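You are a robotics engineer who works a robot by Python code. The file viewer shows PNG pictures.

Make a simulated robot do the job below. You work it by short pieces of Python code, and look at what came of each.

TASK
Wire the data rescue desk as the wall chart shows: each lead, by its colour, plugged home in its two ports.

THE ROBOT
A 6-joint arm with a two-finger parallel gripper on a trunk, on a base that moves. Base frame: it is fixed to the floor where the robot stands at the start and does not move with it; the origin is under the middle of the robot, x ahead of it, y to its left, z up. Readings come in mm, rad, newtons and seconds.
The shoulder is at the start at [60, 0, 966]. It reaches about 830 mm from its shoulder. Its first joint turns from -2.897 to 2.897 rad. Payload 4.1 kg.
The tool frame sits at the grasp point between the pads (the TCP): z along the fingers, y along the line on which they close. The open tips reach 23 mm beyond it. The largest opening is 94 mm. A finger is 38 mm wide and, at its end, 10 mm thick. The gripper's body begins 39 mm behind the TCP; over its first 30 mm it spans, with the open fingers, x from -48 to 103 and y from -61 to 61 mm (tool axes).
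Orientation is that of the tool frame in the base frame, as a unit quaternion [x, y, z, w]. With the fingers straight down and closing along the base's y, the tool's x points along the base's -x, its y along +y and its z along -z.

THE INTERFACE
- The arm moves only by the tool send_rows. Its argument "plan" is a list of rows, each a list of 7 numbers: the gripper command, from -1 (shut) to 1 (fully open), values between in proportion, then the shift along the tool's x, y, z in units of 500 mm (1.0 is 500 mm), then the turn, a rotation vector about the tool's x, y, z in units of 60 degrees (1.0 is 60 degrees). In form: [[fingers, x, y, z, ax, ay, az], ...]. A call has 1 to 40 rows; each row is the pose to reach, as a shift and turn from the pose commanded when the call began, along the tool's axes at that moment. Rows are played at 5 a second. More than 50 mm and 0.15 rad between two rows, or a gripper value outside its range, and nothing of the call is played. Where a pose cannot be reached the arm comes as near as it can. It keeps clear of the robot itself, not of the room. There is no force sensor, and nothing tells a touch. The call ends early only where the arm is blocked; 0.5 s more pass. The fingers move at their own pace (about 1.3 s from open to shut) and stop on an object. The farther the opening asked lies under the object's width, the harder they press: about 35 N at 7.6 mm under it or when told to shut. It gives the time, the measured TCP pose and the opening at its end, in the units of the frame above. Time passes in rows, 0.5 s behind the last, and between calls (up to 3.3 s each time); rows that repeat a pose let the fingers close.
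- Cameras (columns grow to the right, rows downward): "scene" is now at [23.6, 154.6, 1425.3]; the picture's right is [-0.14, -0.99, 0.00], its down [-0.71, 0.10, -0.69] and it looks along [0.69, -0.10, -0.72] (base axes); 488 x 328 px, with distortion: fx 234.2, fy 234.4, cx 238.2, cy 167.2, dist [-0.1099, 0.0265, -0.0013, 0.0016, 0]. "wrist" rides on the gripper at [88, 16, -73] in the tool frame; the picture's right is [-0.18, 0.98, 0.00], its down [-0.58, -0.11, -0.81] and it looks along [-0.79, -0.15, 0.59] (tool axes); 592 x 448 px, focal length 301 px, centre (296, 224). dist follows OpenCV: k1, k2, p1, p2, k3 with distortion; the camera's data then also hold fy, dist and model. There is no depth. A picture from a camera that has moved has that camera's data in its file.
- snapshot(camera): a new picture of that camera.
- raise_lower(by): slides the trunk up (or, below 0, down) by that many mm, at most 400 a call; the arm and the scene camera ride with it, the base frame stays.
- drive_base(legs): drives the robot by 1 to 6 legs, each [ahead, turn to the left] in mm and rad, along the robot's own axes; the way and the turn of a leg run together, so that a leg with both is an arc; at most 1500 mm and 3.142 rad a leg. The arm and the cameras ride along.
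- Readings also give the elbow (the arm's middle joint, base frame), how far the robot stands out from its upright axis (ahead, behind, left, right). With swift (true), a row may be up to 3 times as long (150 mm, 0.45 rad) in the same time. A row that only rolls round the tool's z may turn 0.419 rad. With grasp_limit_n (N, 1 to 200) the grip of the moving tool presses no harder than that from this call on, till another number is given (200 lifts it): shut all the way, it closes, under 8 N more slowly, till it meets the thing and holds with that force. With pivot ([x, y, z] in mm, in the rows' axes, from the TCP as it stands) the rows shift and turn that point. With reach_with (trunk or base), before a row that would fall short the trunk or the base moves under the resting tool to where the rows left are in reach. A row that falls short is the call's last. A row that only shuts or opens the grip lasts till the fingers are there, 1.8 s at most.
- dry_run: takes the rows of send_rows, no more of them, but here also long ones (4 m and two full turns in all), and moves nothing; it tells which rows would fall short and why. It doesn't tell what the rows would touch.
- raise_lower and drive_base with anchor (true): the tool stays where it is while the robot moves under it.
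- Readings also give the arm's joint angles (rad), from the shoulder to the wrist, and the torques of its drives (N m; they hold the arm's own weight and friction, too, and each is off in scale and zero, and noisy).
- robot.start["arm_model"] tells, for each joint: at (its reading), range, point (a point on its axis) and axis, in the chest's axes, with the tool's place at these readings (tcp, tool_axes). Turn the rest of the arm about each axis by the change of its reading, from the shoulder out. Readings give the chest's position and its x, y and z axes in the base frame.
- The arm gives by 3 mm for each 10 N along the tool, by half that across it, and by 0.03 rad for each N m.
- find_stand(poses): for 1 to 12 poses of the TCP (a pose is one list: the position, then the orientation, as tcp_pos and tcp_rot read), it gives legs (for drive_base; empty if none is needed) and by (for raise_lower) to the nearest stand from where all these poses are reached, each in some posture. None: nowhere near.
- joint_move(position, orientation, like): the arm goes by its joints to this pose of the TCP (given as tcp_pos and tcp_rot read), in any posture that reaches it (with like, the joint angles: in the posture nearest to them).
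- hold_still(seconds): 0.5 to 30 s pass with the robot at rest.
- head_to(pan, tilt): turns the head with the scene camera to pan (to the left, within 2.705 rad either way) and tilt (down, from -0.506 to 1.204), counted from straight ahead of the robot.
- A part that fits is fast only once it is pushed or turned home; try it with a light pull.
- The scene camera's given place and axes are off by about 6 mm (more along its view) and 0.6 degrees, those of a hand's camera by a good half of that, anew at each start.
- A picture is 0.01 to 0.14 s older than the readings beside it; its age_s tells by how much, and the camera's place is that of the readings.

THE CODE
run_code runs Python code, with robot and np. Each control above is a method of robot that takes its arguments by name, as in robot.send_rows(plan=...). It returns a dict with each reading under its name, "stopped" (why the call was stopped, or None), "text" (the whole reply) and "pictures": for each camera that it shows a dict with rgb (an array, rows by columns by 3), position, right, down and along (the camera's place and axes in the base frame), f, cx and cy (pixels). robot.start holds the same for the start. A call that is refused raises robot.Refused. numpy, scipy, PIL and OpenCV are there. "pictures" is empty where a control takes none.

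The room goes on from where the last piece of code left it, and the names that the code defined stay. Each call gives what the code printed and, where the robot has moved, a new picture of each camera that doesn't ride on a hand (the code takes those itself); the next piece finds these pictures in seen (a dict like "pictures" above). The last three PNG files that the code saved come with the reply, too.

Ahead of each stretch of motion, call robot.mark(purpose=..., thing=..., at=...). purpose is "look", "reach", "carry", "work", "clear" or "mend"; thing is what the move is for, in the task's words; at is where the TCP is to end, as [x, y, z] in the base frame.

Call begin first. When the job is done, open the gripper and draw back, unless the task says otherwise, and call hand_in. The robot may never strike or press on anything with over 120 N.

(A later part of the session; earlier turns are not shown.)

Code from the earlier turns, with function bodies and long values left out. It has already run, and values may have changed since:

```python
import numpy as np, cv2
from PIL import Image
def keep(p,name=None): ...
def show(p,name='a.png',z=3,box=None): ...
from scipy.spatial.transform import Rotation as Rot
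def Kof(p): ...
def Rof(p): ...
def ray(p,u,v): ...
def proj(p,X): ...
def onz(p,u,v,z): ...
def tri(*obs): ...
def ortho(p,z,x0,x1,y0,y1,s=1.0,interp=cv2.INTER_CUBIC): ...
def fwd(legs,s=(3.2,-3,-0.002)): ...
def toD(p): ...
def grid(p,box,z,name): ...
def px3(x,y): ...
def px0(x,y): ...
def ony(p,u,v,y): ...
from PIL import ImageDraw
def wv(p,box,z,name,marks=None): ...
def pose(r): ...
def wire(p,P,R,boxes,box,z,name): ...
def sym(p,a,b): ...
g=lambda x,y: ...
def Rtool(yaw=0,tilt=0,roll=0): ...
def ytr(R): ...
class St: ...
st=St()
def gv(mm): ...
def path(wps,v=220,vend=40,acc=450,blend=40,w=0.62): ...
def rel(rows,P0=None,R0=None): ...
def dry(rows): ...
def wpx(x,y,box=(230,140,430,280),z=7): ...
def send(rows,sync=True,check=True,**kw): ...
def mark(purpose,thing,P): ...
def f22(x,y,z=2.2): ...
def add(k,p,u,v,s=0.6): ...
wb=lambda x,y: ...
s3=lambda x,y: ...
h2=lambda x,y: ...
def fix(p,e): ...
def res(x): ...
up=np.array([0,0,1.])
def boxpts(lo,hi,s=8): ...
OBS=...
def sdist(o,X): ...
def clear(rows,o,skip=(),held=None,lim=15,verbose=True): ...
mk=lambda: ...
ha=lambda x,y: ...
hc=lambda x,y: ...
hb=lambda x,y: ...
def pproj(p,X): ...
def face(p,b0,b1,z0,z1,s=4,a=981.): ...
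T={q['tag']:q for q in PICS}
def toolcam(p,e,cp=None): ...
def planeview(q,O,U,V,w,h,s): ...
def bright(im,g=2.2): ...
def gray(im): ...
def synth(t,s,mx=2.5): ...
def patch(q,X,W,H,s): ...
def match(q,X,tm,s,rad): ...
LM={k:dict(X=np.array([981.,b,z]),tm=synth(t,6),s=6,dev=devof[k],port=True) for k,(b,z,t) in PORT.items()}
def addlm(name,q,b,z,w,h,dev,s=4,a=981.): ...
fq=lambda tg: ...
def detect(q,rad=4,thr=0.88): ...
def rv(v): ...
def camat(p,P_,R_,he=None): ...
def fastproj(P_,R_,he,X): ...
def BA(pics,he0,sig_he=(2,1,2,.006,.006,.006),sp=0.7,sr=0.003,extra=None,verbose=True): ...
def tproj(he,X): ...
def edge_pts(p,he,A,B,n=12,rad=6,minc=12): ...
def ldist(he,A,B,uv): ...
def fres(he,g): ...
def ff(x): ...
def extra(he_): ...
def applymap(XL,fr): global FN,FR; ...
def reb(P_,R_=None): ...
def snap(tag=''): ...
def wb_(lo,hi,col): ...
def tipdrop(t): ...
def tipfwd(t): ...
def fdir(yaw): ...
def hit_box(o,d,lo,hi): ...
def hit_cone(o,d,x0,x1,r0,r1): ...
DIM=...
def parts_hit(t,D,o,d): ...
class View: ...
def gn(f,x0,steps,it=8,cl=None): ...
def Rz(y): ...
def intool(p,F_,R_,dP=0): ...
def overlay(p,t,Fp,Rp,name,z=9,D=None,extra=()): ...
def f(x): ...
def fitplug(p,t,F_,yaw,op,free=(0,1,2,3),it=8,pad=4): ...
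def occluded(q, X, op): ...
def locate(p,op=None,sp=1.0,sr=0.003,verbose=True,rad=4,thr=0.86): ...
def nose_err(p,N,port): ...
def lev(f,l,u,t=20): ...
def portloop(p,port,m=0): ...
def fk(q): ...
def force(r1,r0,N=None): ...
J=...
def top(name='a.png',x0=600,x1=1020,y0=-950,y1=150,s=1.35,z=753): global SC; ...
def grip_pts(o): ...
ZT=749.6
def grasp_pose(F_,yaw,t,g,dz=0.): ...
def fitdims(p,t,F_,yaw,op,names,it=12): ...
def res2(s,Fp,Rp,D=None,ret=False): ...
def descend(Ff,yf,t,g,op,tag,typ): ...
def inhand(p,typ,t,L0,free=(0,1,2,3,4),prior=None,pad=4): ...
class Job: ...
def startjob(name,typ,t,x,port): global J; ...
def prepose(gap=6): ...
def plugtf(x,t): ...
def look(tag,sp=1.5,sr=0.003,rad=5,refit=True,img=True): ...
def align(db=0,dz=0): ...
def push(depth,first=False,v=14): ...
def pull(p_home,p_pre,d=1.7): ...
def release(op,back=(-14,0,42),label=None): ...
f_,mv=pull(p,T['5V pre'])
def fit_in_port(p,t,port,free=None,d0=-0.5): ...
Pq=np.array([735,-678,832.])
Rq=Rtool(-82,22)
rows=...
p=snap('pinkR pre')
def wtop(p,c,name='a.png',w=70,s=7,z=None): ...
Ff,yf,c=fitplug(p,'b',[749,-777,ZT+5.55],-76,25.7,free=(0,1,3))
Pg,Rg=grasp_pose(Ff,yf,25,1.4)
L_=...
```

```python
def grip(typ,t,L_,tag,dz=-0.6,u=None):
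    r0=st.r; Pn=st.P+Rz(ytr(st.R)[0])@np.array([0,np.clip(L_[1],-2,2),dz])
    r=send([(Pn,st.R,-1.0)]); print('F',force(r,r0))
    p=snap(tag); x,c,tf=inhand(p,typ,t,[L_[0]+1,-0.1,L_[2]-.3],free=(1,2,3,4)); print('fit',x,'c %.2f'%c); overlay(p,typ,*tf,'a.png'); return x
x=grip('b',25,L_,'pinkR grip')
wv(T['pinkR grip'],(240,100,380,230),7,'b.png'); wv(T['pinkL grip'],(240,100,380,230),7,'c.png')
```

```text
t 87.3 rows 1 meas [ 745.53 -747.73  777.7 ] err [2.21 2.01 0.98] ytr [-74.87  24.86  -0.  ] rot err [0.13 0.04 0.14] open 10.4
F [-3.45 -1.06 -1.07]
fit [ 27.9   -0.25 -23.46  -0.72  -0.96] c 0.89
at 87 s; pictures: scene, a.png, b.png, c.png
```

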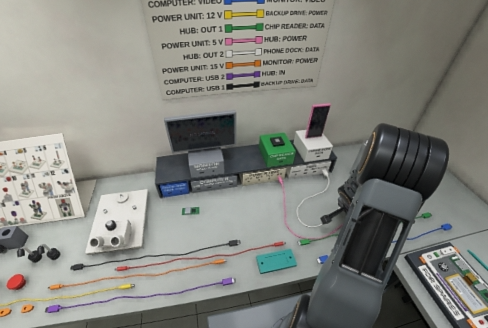

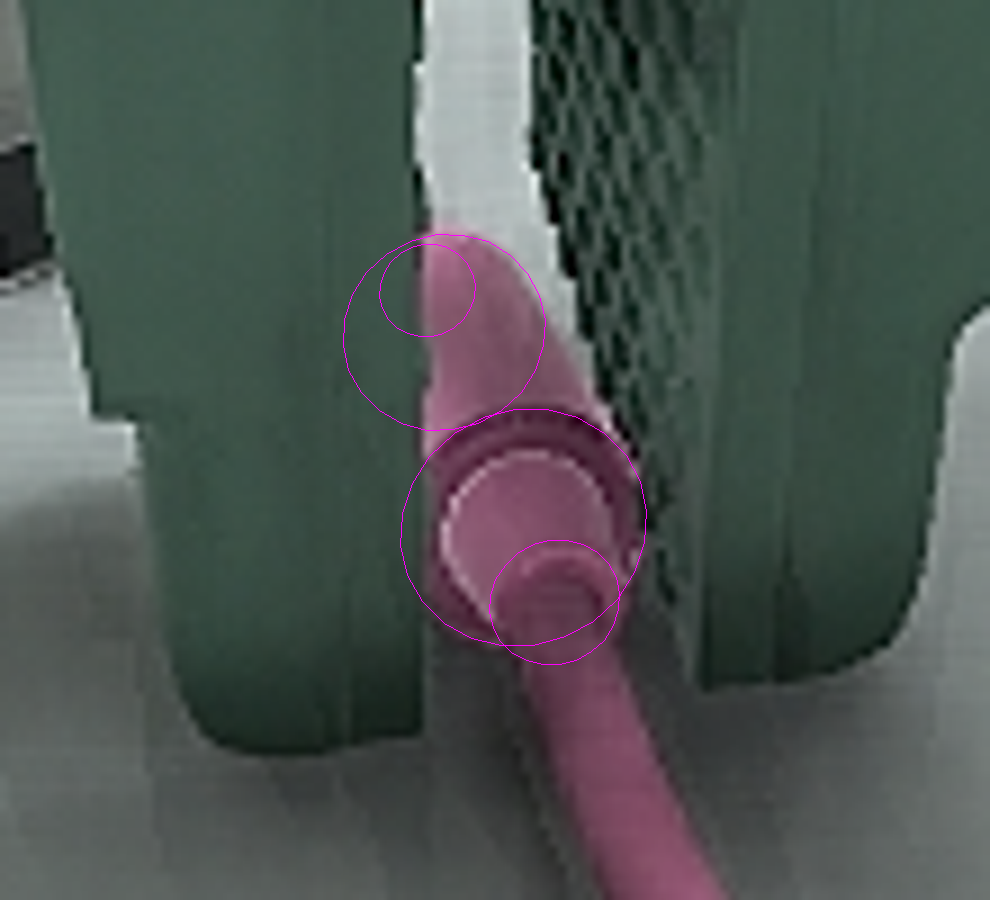

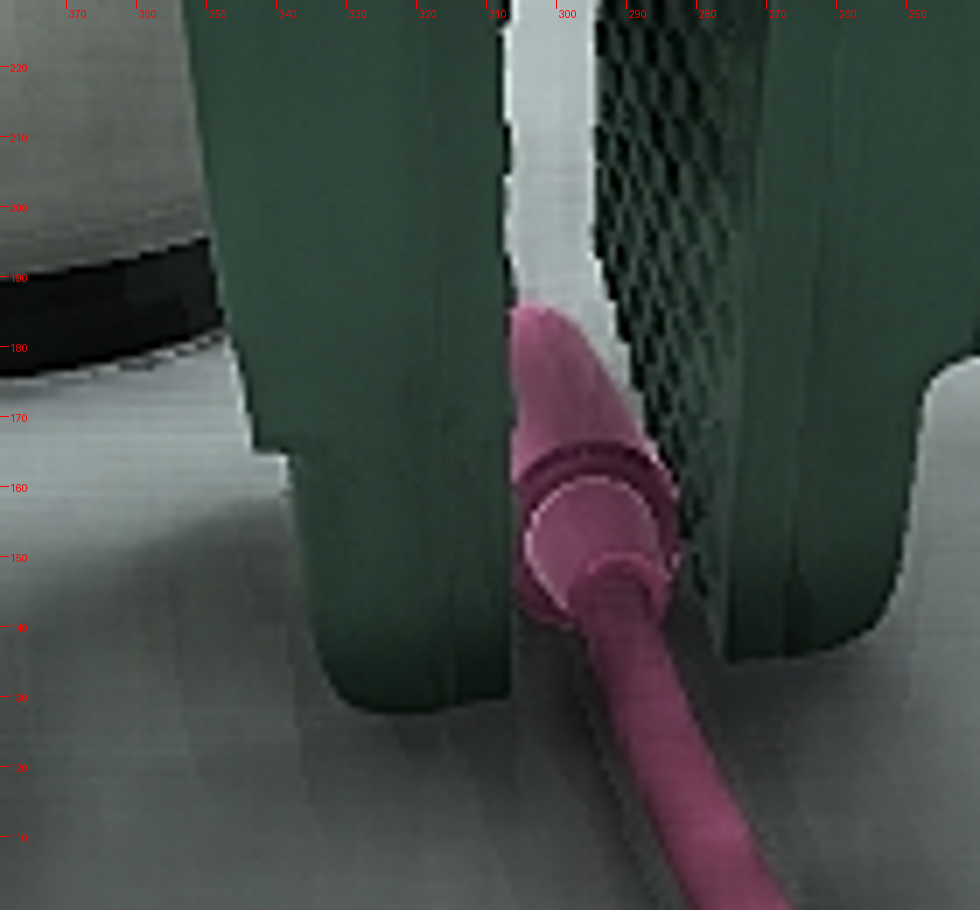

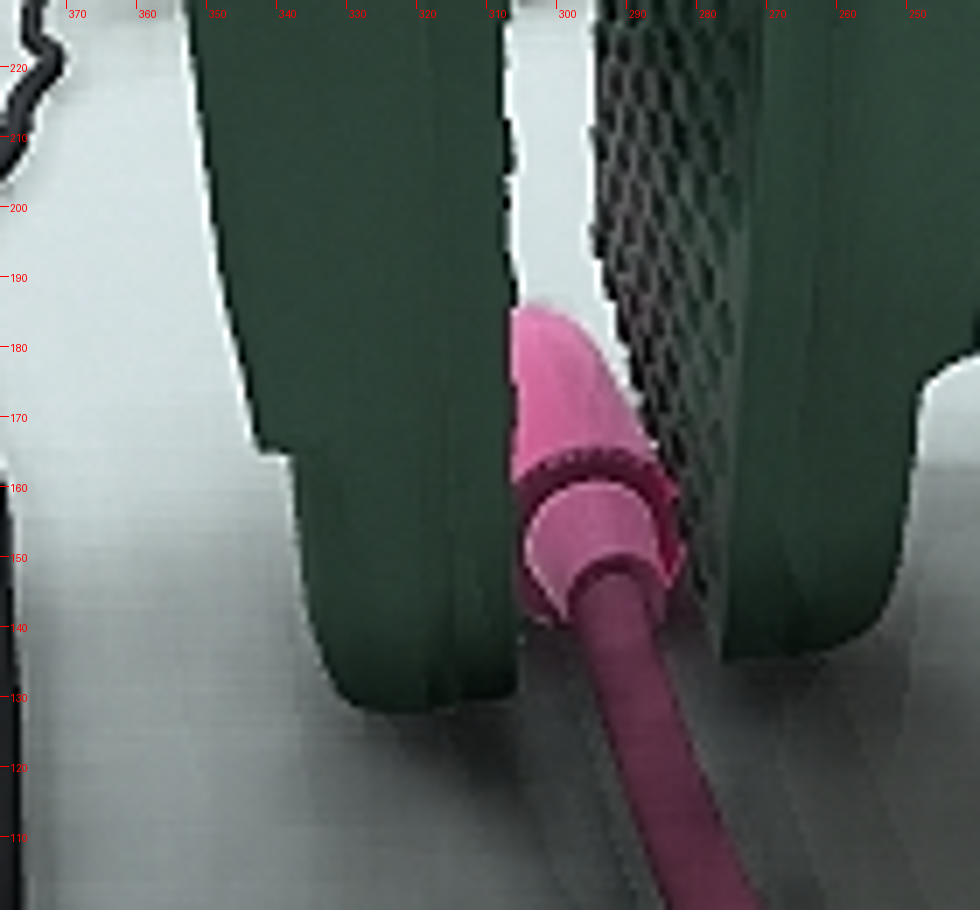

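```python
DIM['b']['nl']=7.6
def carry(via,label,v=190,gap=6,lift=55,last=(-35,0,35)):
    Ppi=prepose(gap)
    rows=path([(st.P+up*lift,st.R,-1)]+[(np.array(a,float),Rtool(b,J.t),-1) for a,b in via]+[(Ppi+last,J.R,-1),(Ppi+[-14,0,3],J.R,-1),(Ppi,J.R,-1)],v=v,vend=20,blend=45)
    c=clear(rows,12,lim=12)
    bad={k:v for k,v in c.items() if v[0]<5 and k[1]!='table'}
    if bad: raise RuntimeError(bad)
    mark('carry',label,Ppi+[gap+7,0,0])
    J.r0=send(rows); J.pre=look(J.port+' pre'); wv(J.pre,(0,0,592,448),2,'b.png'); return J.pre
startjob('pink','b',25,[28.9,-0.05,-23.55,0,0],'hpow')
p=carry([((800,-700,865),-45)],'pink lead to HUB: POWER')
```

```text
near: {('fing', 'table'): (3.3, 1)}
t 90.8 rows 16 meas [ 934.12 -627.03  794.9 ] err [0.1  0.06 0.59] ytr [-0.17 24.7   0.02] rot err [ 0.02  0.3  -0.17] open 10.3
located hpow pre 13 rms 0.10 dev [-0.19 -0.31  0.1 ] [-0.02  0.03 -0.11]
in hand [ 28.9    0.18 -22.7    0.07   5.66] c 0.60
nose-port [-6.5  -0.99 -0.42] +- [0.08 0.08 0.04] body gap 14.10 ytr [-0.11 24.97 -0.02]
at 91 s; pictures: scene, a.png, b.png
```

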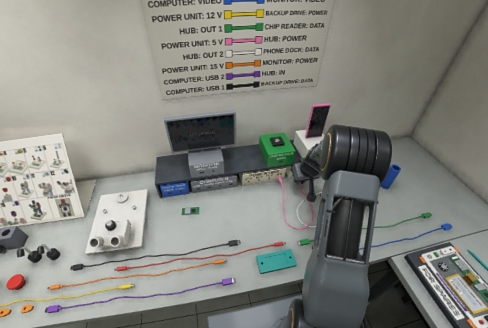

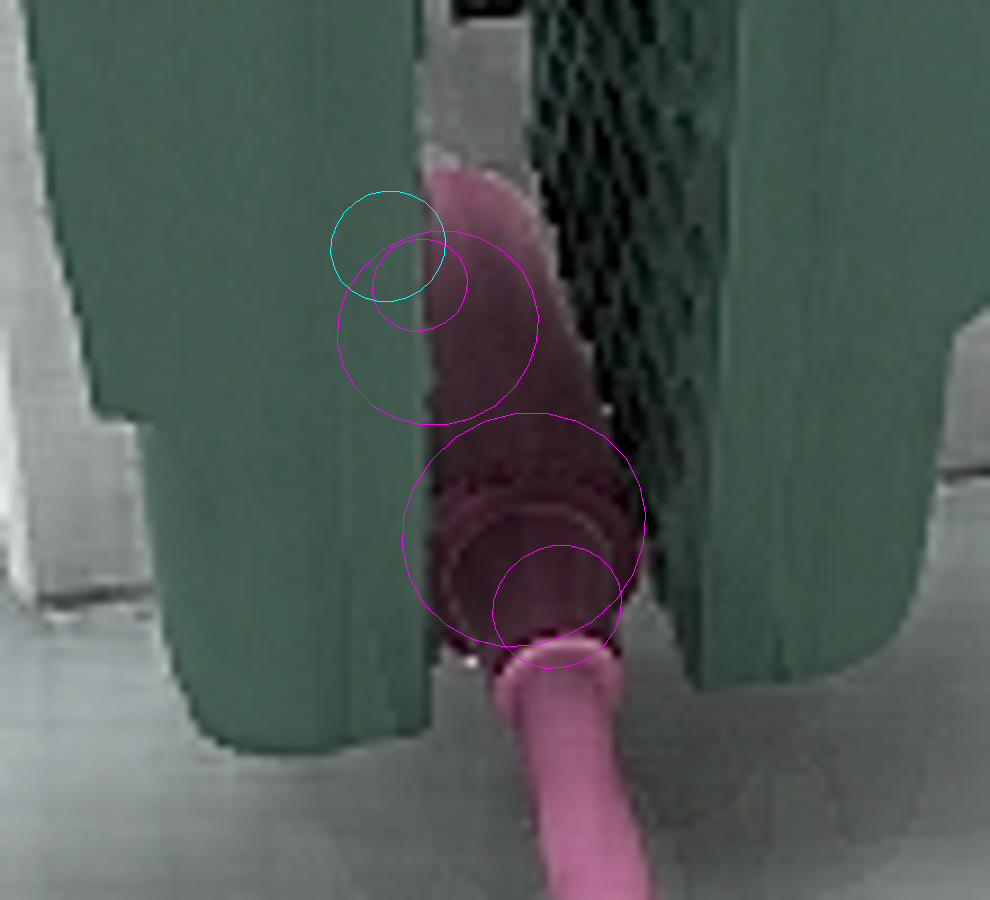

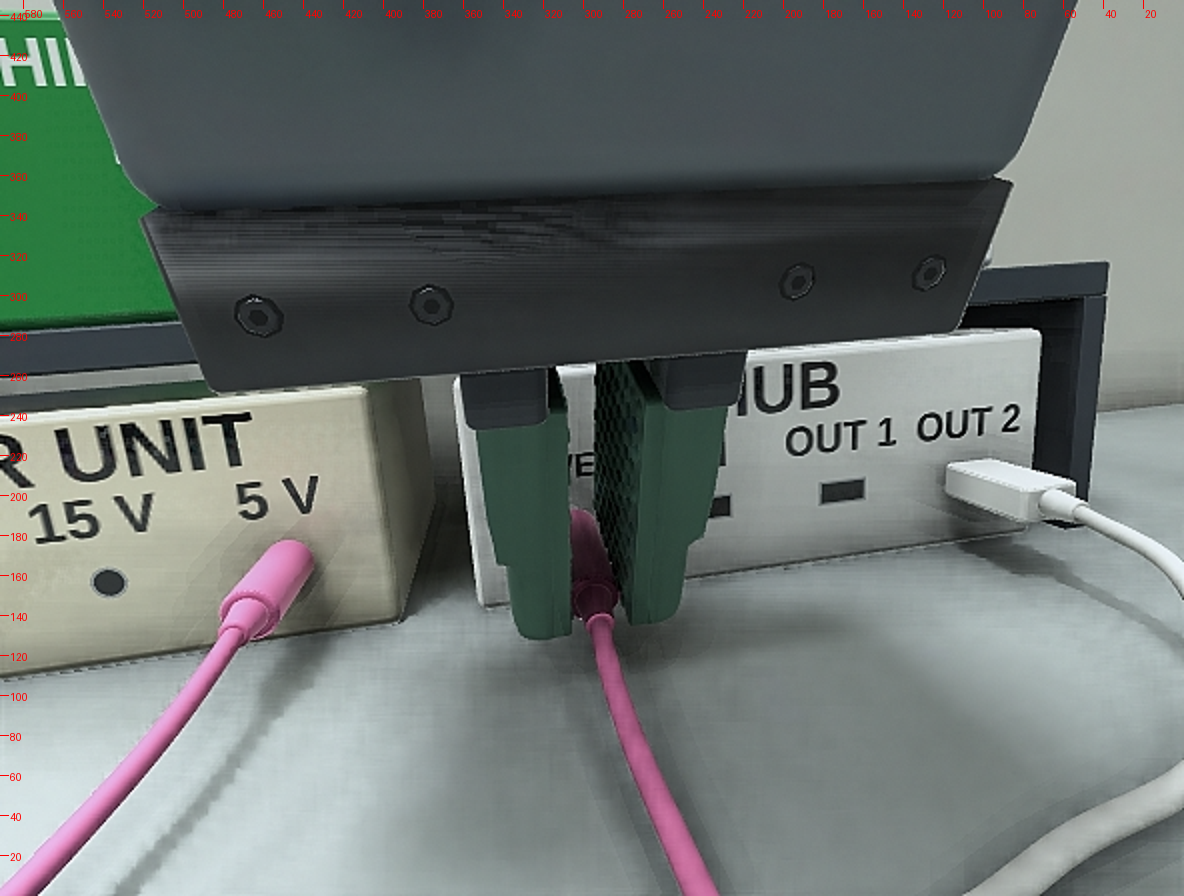

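```python
def pivoted(x,pitch,back=24.5):
    c=np.array(x[:3])-[back,0,0]; a=np.radians(pitch); return np.r_[c+back*np.array([np.cos(a),0,np.sin(a)]),0,pitch]
def refit(p,x0,typ,t,pitches=(-8,-4,0,4,8,12,16,20)):
    V=View(p,typ,*plugtf(pivoted(x0,6),t),p['r']['opening'],pad=10,ss=2)
    cs=[np.sum(np.sqrt(1+(V.res(*plugtf(pivoted(x0,a),t))/8)**2)-1) for a in pitches]; a=pitches[int(np.argmin(cs))]
    x,c,tf=inhand(p,typ,t,pivoted(x0,a),free=(1,2,3,4)); return x,c,tf
g_=p['rgb']; pb_=dict(p); pb_['rgb']=bright(g_,1.8)
x,c,tf=refit(pb_,J.x,'b',25); print(x,c,pivoted(J.x,x[4]))
overlay(pb_,'b',*tf,'a.png')
```

```text
[ 27.95  -0.27 -19.1   -0.76  12.53] 0.8195644719692496 [ 28.32  -0.05 -18.23   0.    12.53]
at 91 s; pictures: a.png
```

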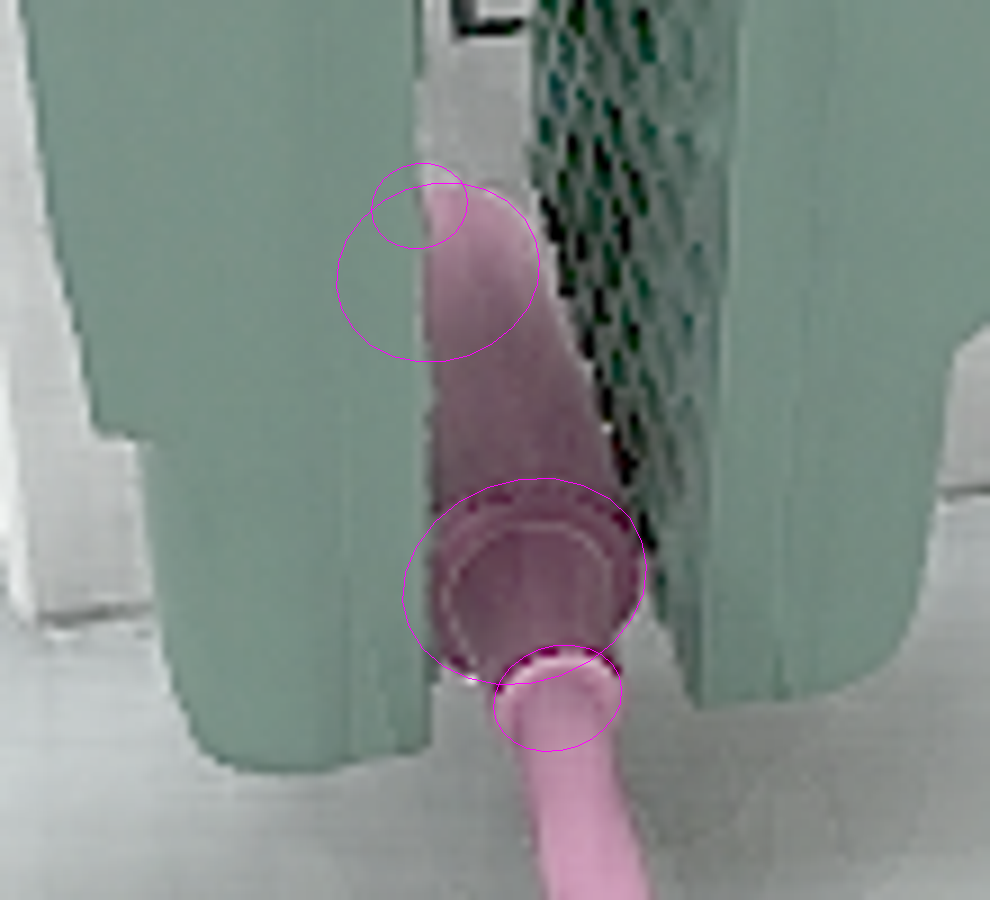

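```python
J.x=np.array([28.4,-0.15,-19.25,-0.3,12.5]); Ft,Rt_=plugtf(J.x,25); J.N=Ft+Rt_[:,0]*7.6
J.R=Rtool(0,16)
Pn=LM['hpow']['X']-J.R@J.N-[3.5,0,0]-p['e'][:3]
rows=path([(Pn,J.R,-1)],v=40,vend=10,w=0.3); clear(rows,10.3,lim=8)
mark('mend','pink plug, pivoted in the grip',Pn)
J.r0=send(rows); p=J.pre=look('hpow pre2',refit=False)
pb_=dict(p); pb_['rgb']=bright(p['rgb'],1.8); print(inhand(pb_,'b',25,J.x,free=(1,2,3,4))[:2])
```

```text
near: {('bump', 'chipr'): (4.0, 3)}
t 91.7 rows 3 meas [ 940.01 -625.87  794.2 ] err [-0.87  0.16  0.04] ytr [-0.3  15.97  0.06] rot err [ 0.06  0.02 -0.3 ] open 10.3
located hpow pre2 11 rms 0.10 dev [-0.3  -0.08  0.98] [-0.05 -0.02 -0.2 ]
nose-port [-3.6   0.1   0.89] +- [0.08 0.08 0.04] body gap 11.20 ytr [-0.2  16.02 -0.05]
(array([ 28.4 ,  -1.23, -19.84,  -2.5 ,  10.82]), np.float64(1.0607133432624452))
at 92 s; pictures: scene, a.png
```

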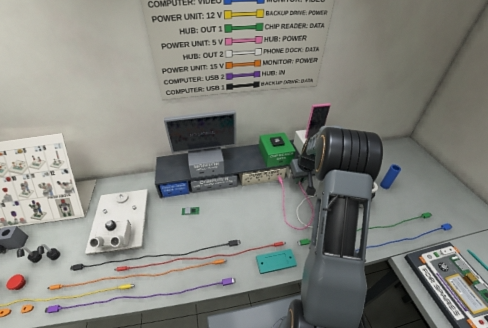

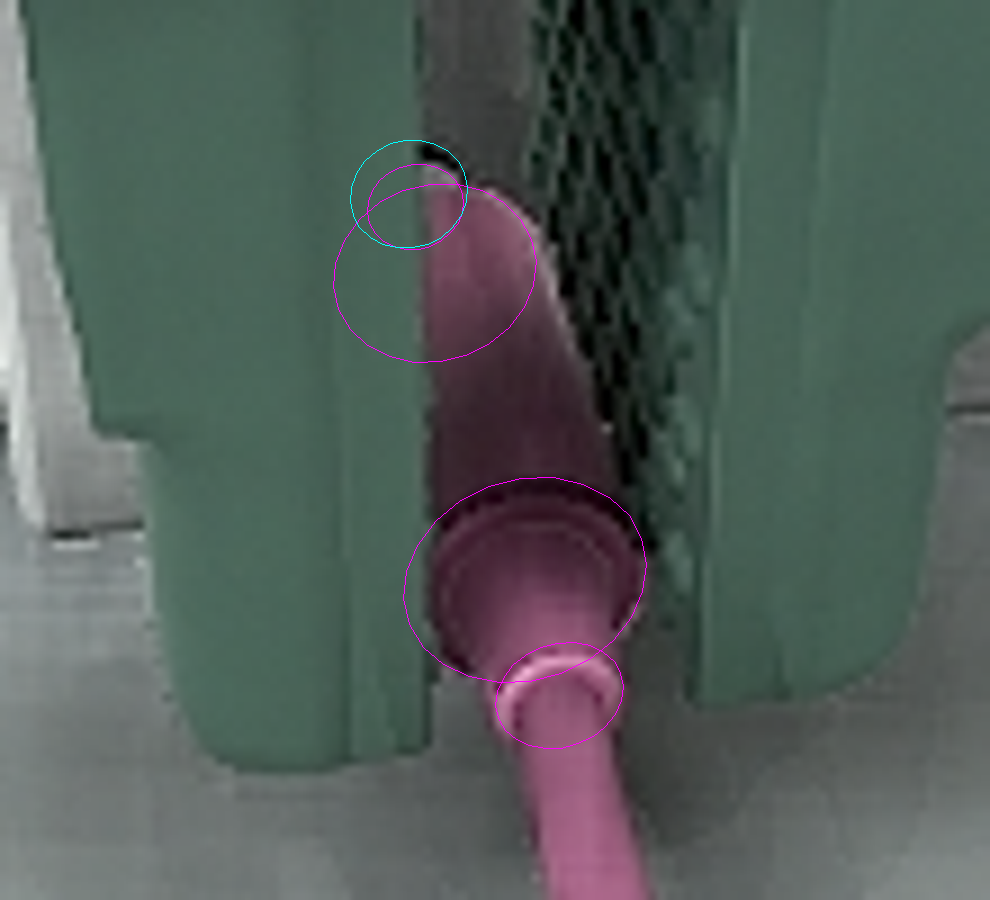

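```python
align(db=0.1)
mark('work','pink plug into HUB: POWER',[J.at+7.6,J.Pal[1],J.Pal[2]])
r=push(8.5,True); p=look('hpow in1',sp=5,sr=0.008,rad=7,refit=False); print(p['Pt'])
```

```text
t 93.1 rows 5 meas [ 948.73 -626.64  793.5 ] err [-4.25 -0.6   0.23] ytr [-0.09 15.26  0.03] rot err [ 0.03  0.74 -0.09] open 10.3
cmd depth 8.5 F [10.06 -1.63 -1.19]
located hpow in1 12 rms 0.09 dev [-4.26  0.05  0.92] [-0.02  0.38 -0.21]
nose-port [ 4.37  0.24 -0.29] +- [0.09 0.06 0.04] body gap 3.23 ytr [-0.21 15.62 -0.03]
[ 948.72 -625.98  794.18]
at 93 s; pictures: scene, a.png
```

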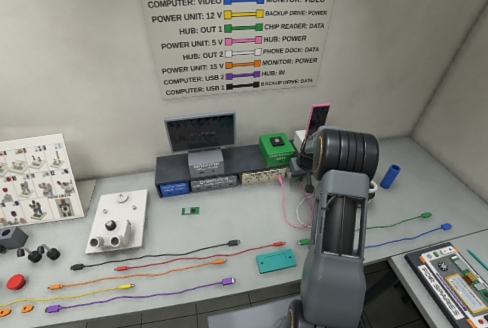

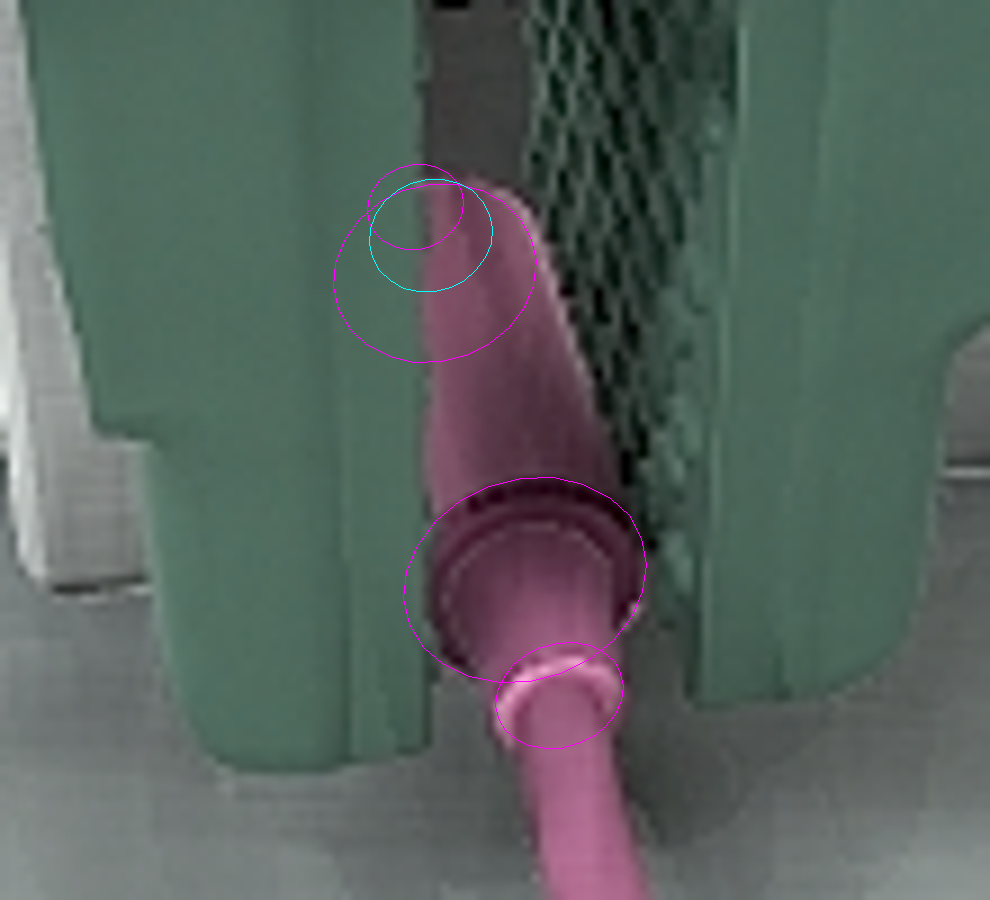

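```python
J.Pal=J.Pal+[0,0,1.0]
r=push(15.5); p=look('hpow in2',sp=8,sr=0.008,rad=9,refit=False); print(p['Pt'])
```

```text
t 93.9 rows 3 meas [ 950.58 -624.95  792.9 ] err [-9.4   1.09 -1.37] ytr [-0.33 14.81  0.14] rot err [ 0.14  1.19 -0.32] open 10.3
cmd depth 15.5 F [26.68 -0.23 -1.01]
located hpow in2 12 rms 0.09 dev [-9.49  0.03  0.42] [ 0.01  1.11 -0.21]
nose-port [ 5.84  0.23 -0.2 ] +- [0.09 0.06 0.04] body gap 1.76 ytr [-0.21 14.89  0.01]
[ 950.49 -626.01  794.68]
at 94 s; pictures: scene, a.png
```

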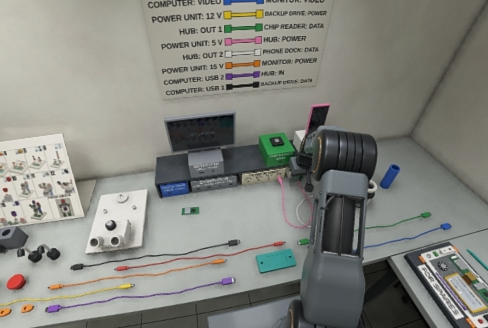

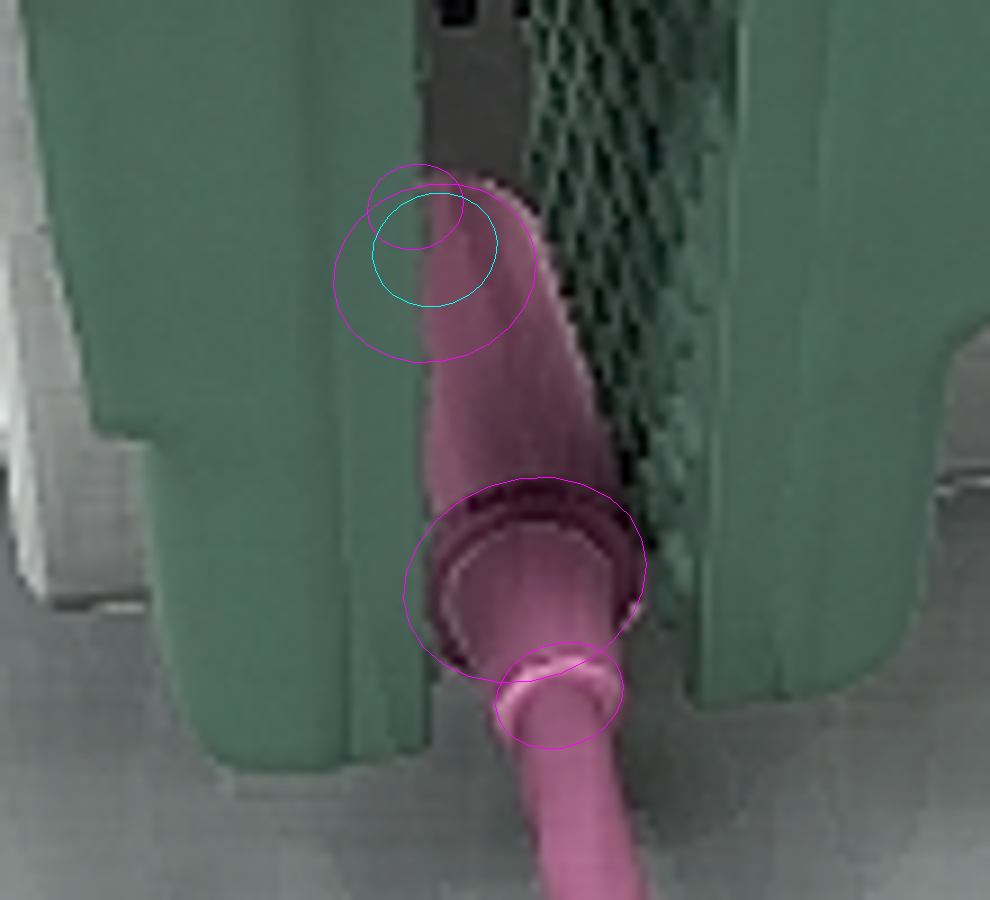

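```python
f_,mv=pull(p,J.pre)
if mv<0.9:
    p=release(24,back=(-20,0,42)); wv(p,(0,0,592,448),2,'b.png'); top('c.png')
```

```text
t 94.7 rows 2 meas [ 950.2  -624.82  792.5 ] err [ 1.11  1.22 -1.77] ytr [-0.31 15.84 -0.03] rot err [-0.03  0.16 -0.31] open 10.3
located hpow pull 12 rms 0.09 dev [ 1.    0.14 -0.06] [-0.18  0.09 -0.25]
pull F [1.42 1.12 2.07] moved back 0.40
t 95.7 rows 1 meas [ 951.09 -625.02  793.7 ] err [ 2.    1.02 -0.57] ytr [-0.31 15.96 -0.05] rot err [-0.05  0.04 -0.31] open 24.1
t 96.8 rows 3 meas [ 930.31 -625.19  836.7 ] err [1.22 0.84 0.43] ytr [-0.31 15.84 -0.03] rot err [-0.03  0.16 -0.31] open 24.1
located hpow out 13 rms 0.08 dev [-0.1   0.02  0.13] [-0.11  0.01 -0.21]
seat ('gap 2.22 lat 0.13', 'yaw -0.9 pitch 2.3', 'c 0.52')
at 97 s; pictures: scene, a.png, b.png, c.png
```

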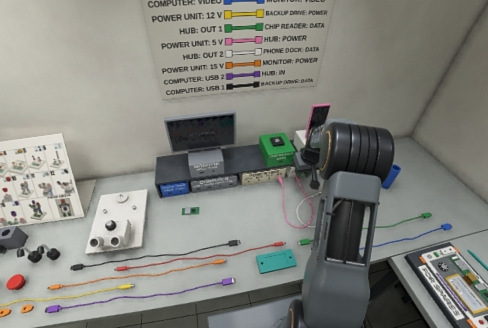

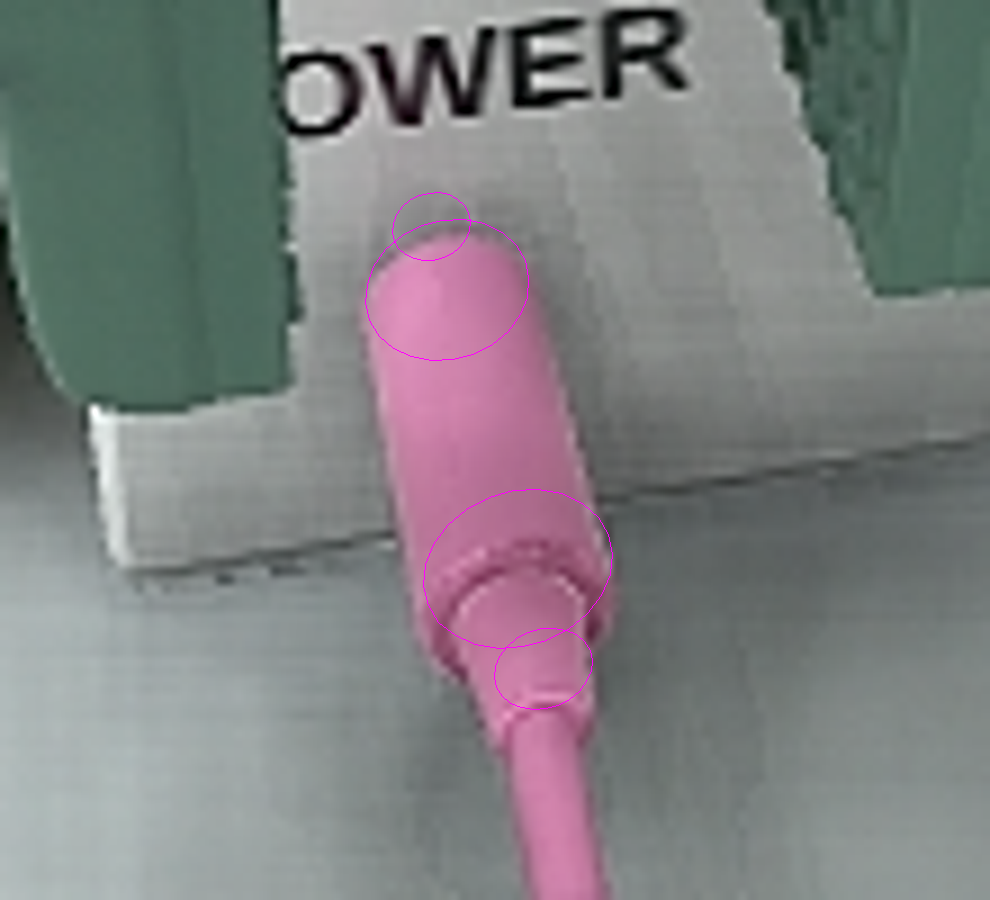

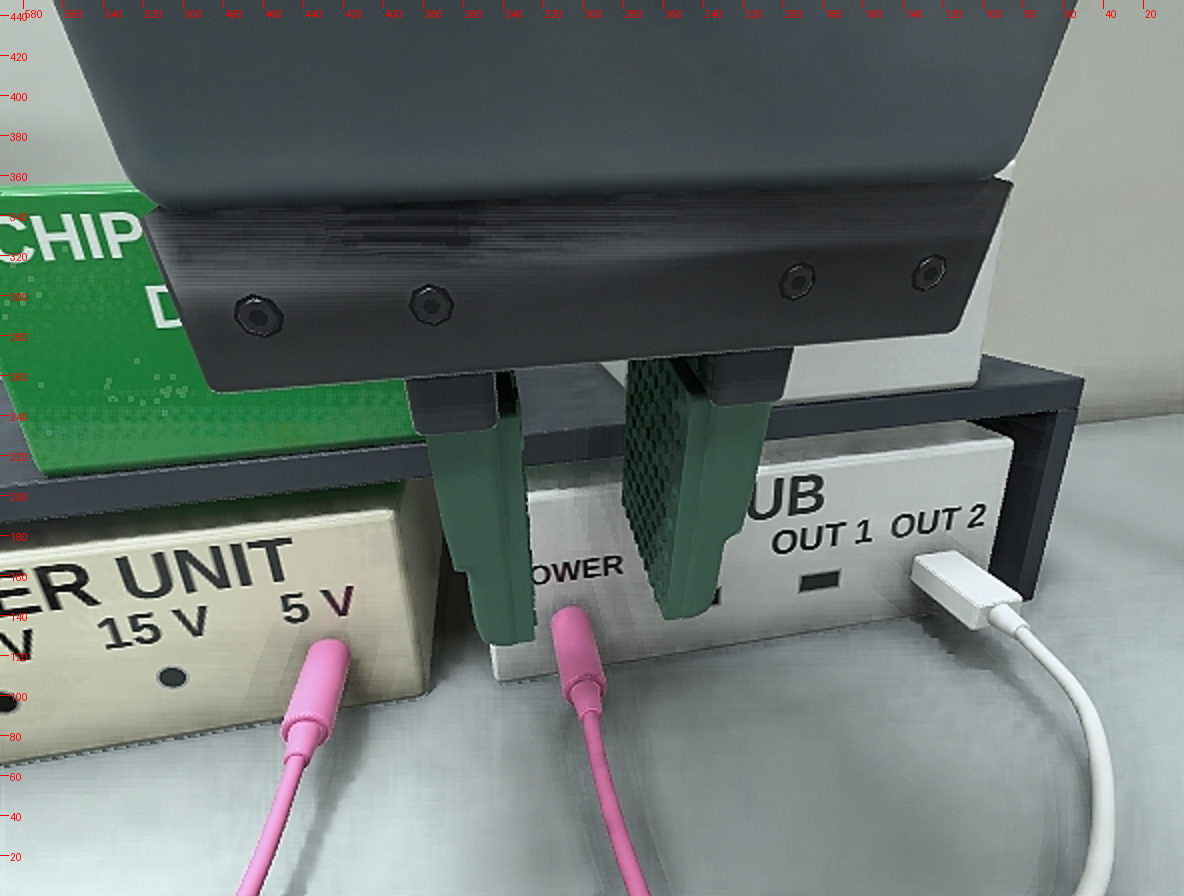

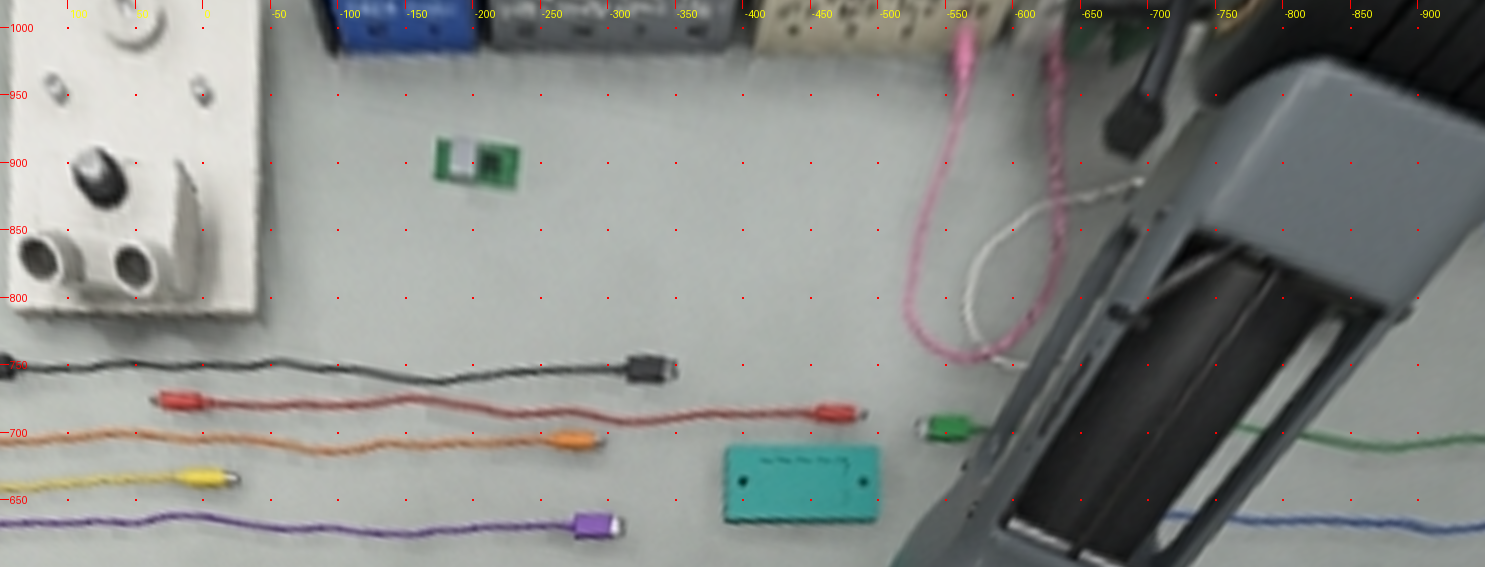

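```python
def regrip(port,typ,gap,label,op=24,f=33,u=-18.5,dev=(0,0,0),t=25):
    X=LM[port]['X']; Rg=Rtool(0,t); Prg=np.array([X[0]-gap-f,X[1],X[2]-u])-dev
    mark('mend',label,Prg+[gap,0,0])
    J.r0=send(path([(Prg+[-3,0,22],Rg,gv(op)),(Prg,Rg,gv(op))],v=90,vend=15,blend=10))
    r=send([(st.P,Rg,-1)]); p0=snap(port+' rg'); locate(p0); J.R=Rg; J.pre=p0
    r=send(path([(st.P+[gap+8.5,0,0],Rg,-1)],v=14,vend=8)); print('F',force(r,J.r0))
    p1=snap(port+' rg push'); locate(p1,sp=8,sr=0.008,rad=9); print('advanced',p1['Pt']-p0['Pt'],ytr(p1['Rt']))
    wv(p0,(240,120,380,240),7,'a.png'); wv(p1,(240,120,380,240),7,'b.png'); return p1
p=regrip('hpow','b',1.5,'pink plug in HUB: POWER, not quite home',dev=np.array([0,0,0.5]),u=-18)
```

```text
t 98.1 rows 4 meas [ 942.53 -626.84  788.1 ] err [ 0.21 -0.3  -0.66] ytr [-0.13 24.84  0.22] rot err [ 0.22  0.16 -0.13] open 24.1
t 98.8 rows 1 meas [ 942.56 -626.75  787.9 ] err [ 0.24 -0.21 -0.86] ytr [-0.13 24.84  0.22] rot err [ 0.22  0.16 -0.13] open 10.2
located hpow rg 11 rms 0.11 dev [-0.14  0.27  0.62] [0.19 0.02 0.01]
t 99.8 rows 4 meas [ 943.31 -627.96  789.9 ] err [-9.01 -1.42  1.14] ytr [ 0.13 23.84  0.46] rot err [0.46 1.16 0.14] open 10.2
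F [23.12 -1.36 -3.86]
located hpow rg push 11 rms 0.11 dev [-9.01  0.01  1.2 ] [0.42 0.85 0.14]
advanced [ 1.13 -0.26  0.58] [ 0.13 24.15  0.42]
at 100 s; pictures: scene, a.png, b.png
```

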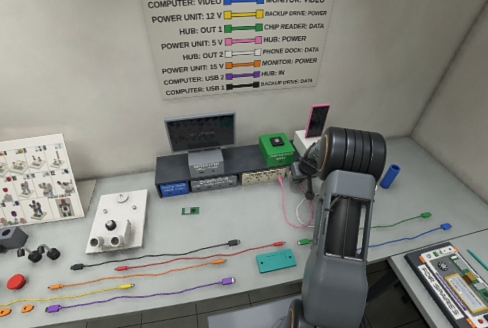

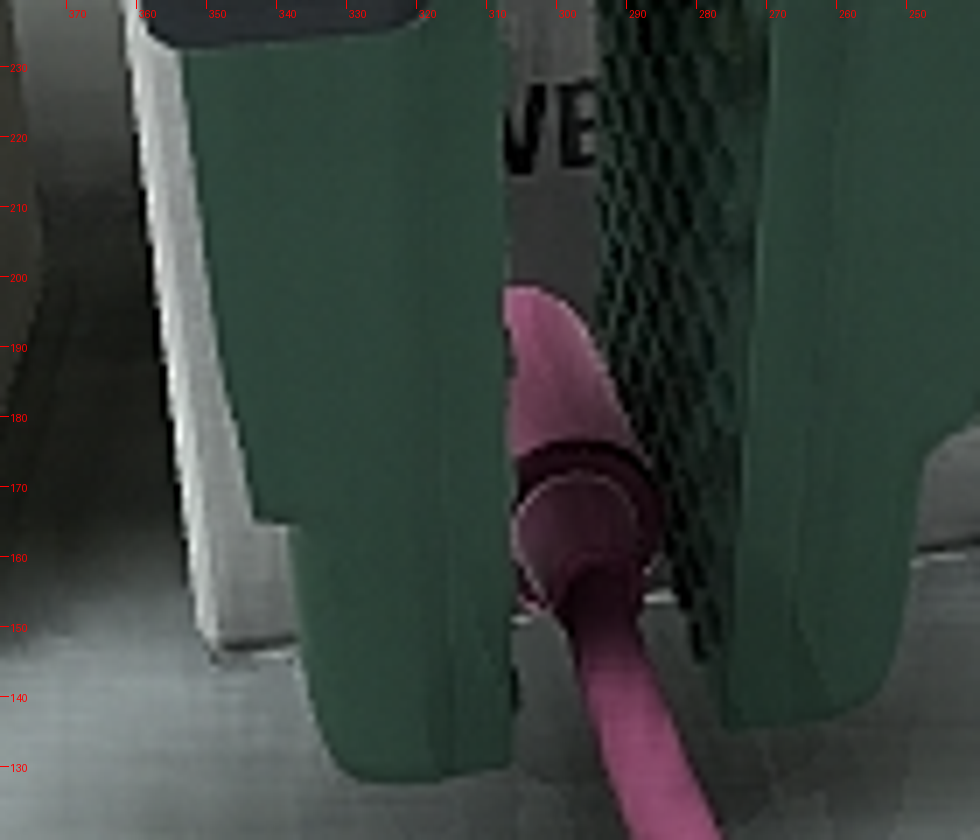

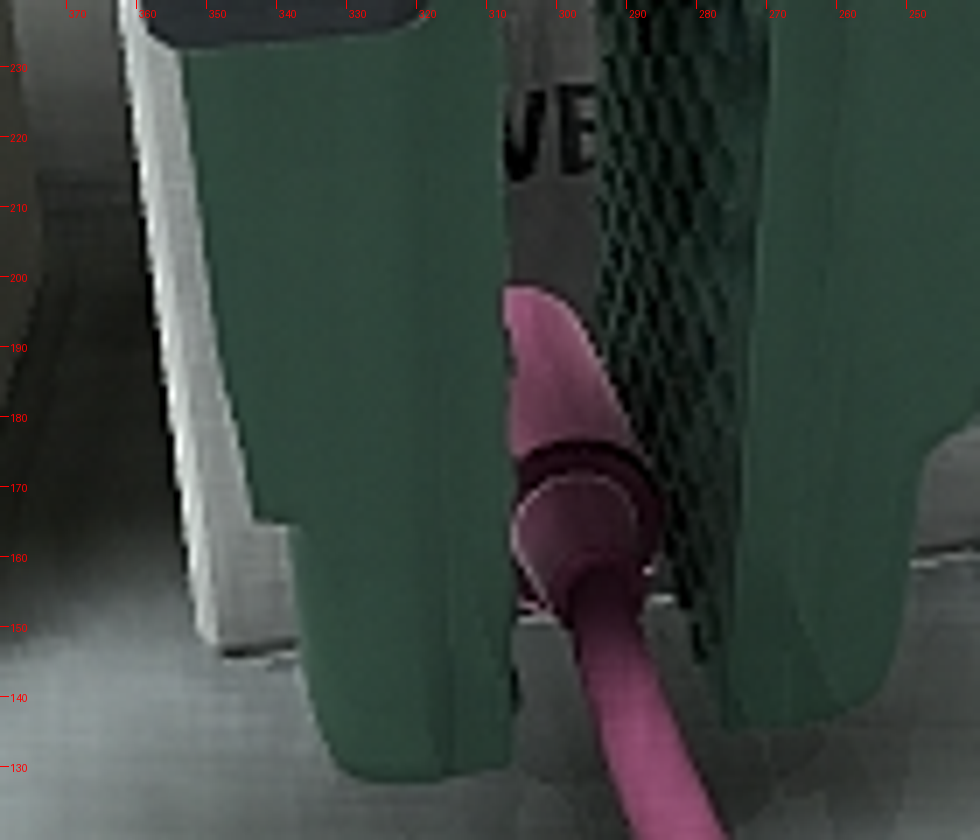

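```python
f_,mv=pull(p,J.pre,d=2.0)
p=release(24,back=(-12,0,47)); wv(p,(0,0,592,448),2,'b.png')
for tg in('hpow pre','hpow rg','hpow rg push','hpow out','hpow pull'):
    q=T[tg]; print(tg,'5V',fit_in_port(q,'b','5V')[:3],'OUT2',fit_in_port(q,'u','OUT2')[:3])
```

```text
t 100.6 rows 2 meas [ 943.21 -625.81  789.9 ] err [1.76 0.73 1.14] ytr [-0.25 24.96  0.12] rot err [ 0.12  0.04 -0.25] open 10.2
located hpow pull 11 rms 0.11 dev [1.47 0.26 0.67] [ 0.09  0.03 -0.09]
pull F [-2.19  3.3   1.08] moved back 0.39
t 101.4 rows 1 meas [ 941.49 -626.49  789.2 ] err [0.04 0.05 0.44] ytr [-0.26 24.94  0.12] rot err [ 0.12  0.06 -0.26] open 24.5
t 102.5 rows 3 meas [ 930.8  -626.53  836.  ] err [1.35 0.01 0.24] ytr [-0.26 24.94  0.12] rot err [ 0.12  0.06 -0.26] open 24.5
located hpow out 14 rms 0.08 dev [-0.64 -0.2   1.24] [ 0.07 -0.   -0.15]
seat ('gap 1.12 lat -0.01', 'yaw -0.6 pitch 4.8', 'c 0.66')
hpow pre 5V ('gap 0.33 lat 0.20', 'yaw -0.1 pitch 3.3', 'c 1.08') OUT2 ('gap -0.18 lat -0.98', 'yaw -0.2 pitch 3.0', 'c 1.48')
hpow rg 5V ('gap 0.08 lat 0.22', 'yaw -0.4 pitch 3.3', 'c 1.14') OUT2 ('gap -0.60 lat -1.29', 'yaw 0.5 pitch 3.1', 'c 1.74')
hpow rg push 5V ('gap 0.38 lat 0.17', 'yaw -0.3 pitch 3.3', 'c 1.10') OUT2 ('gap -0.39 lat -1.13', 'yaw 0.3 pitch 3.3', 'c 1.68')
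hpow out 5V ('gap 0.37 lat 0.38', 'yaw -0.1 pitch 3.2', 'c 1.24') OUT2 ('gap 0.07 lat -0.99', 'yaw -0.5 pitch 3.5', 'c 1.49')
hpow pull 5V ('gap 0.17 lat 0.20', 'yaw -0.4 pitch 3.3', 'c 1.30') OUT2 ('gap -0.16 lat -1.03', 'yaw -0.1 pitch 2.9', 'c 1.95')
at 102 s; pictures: scene, a.png, b.png
```

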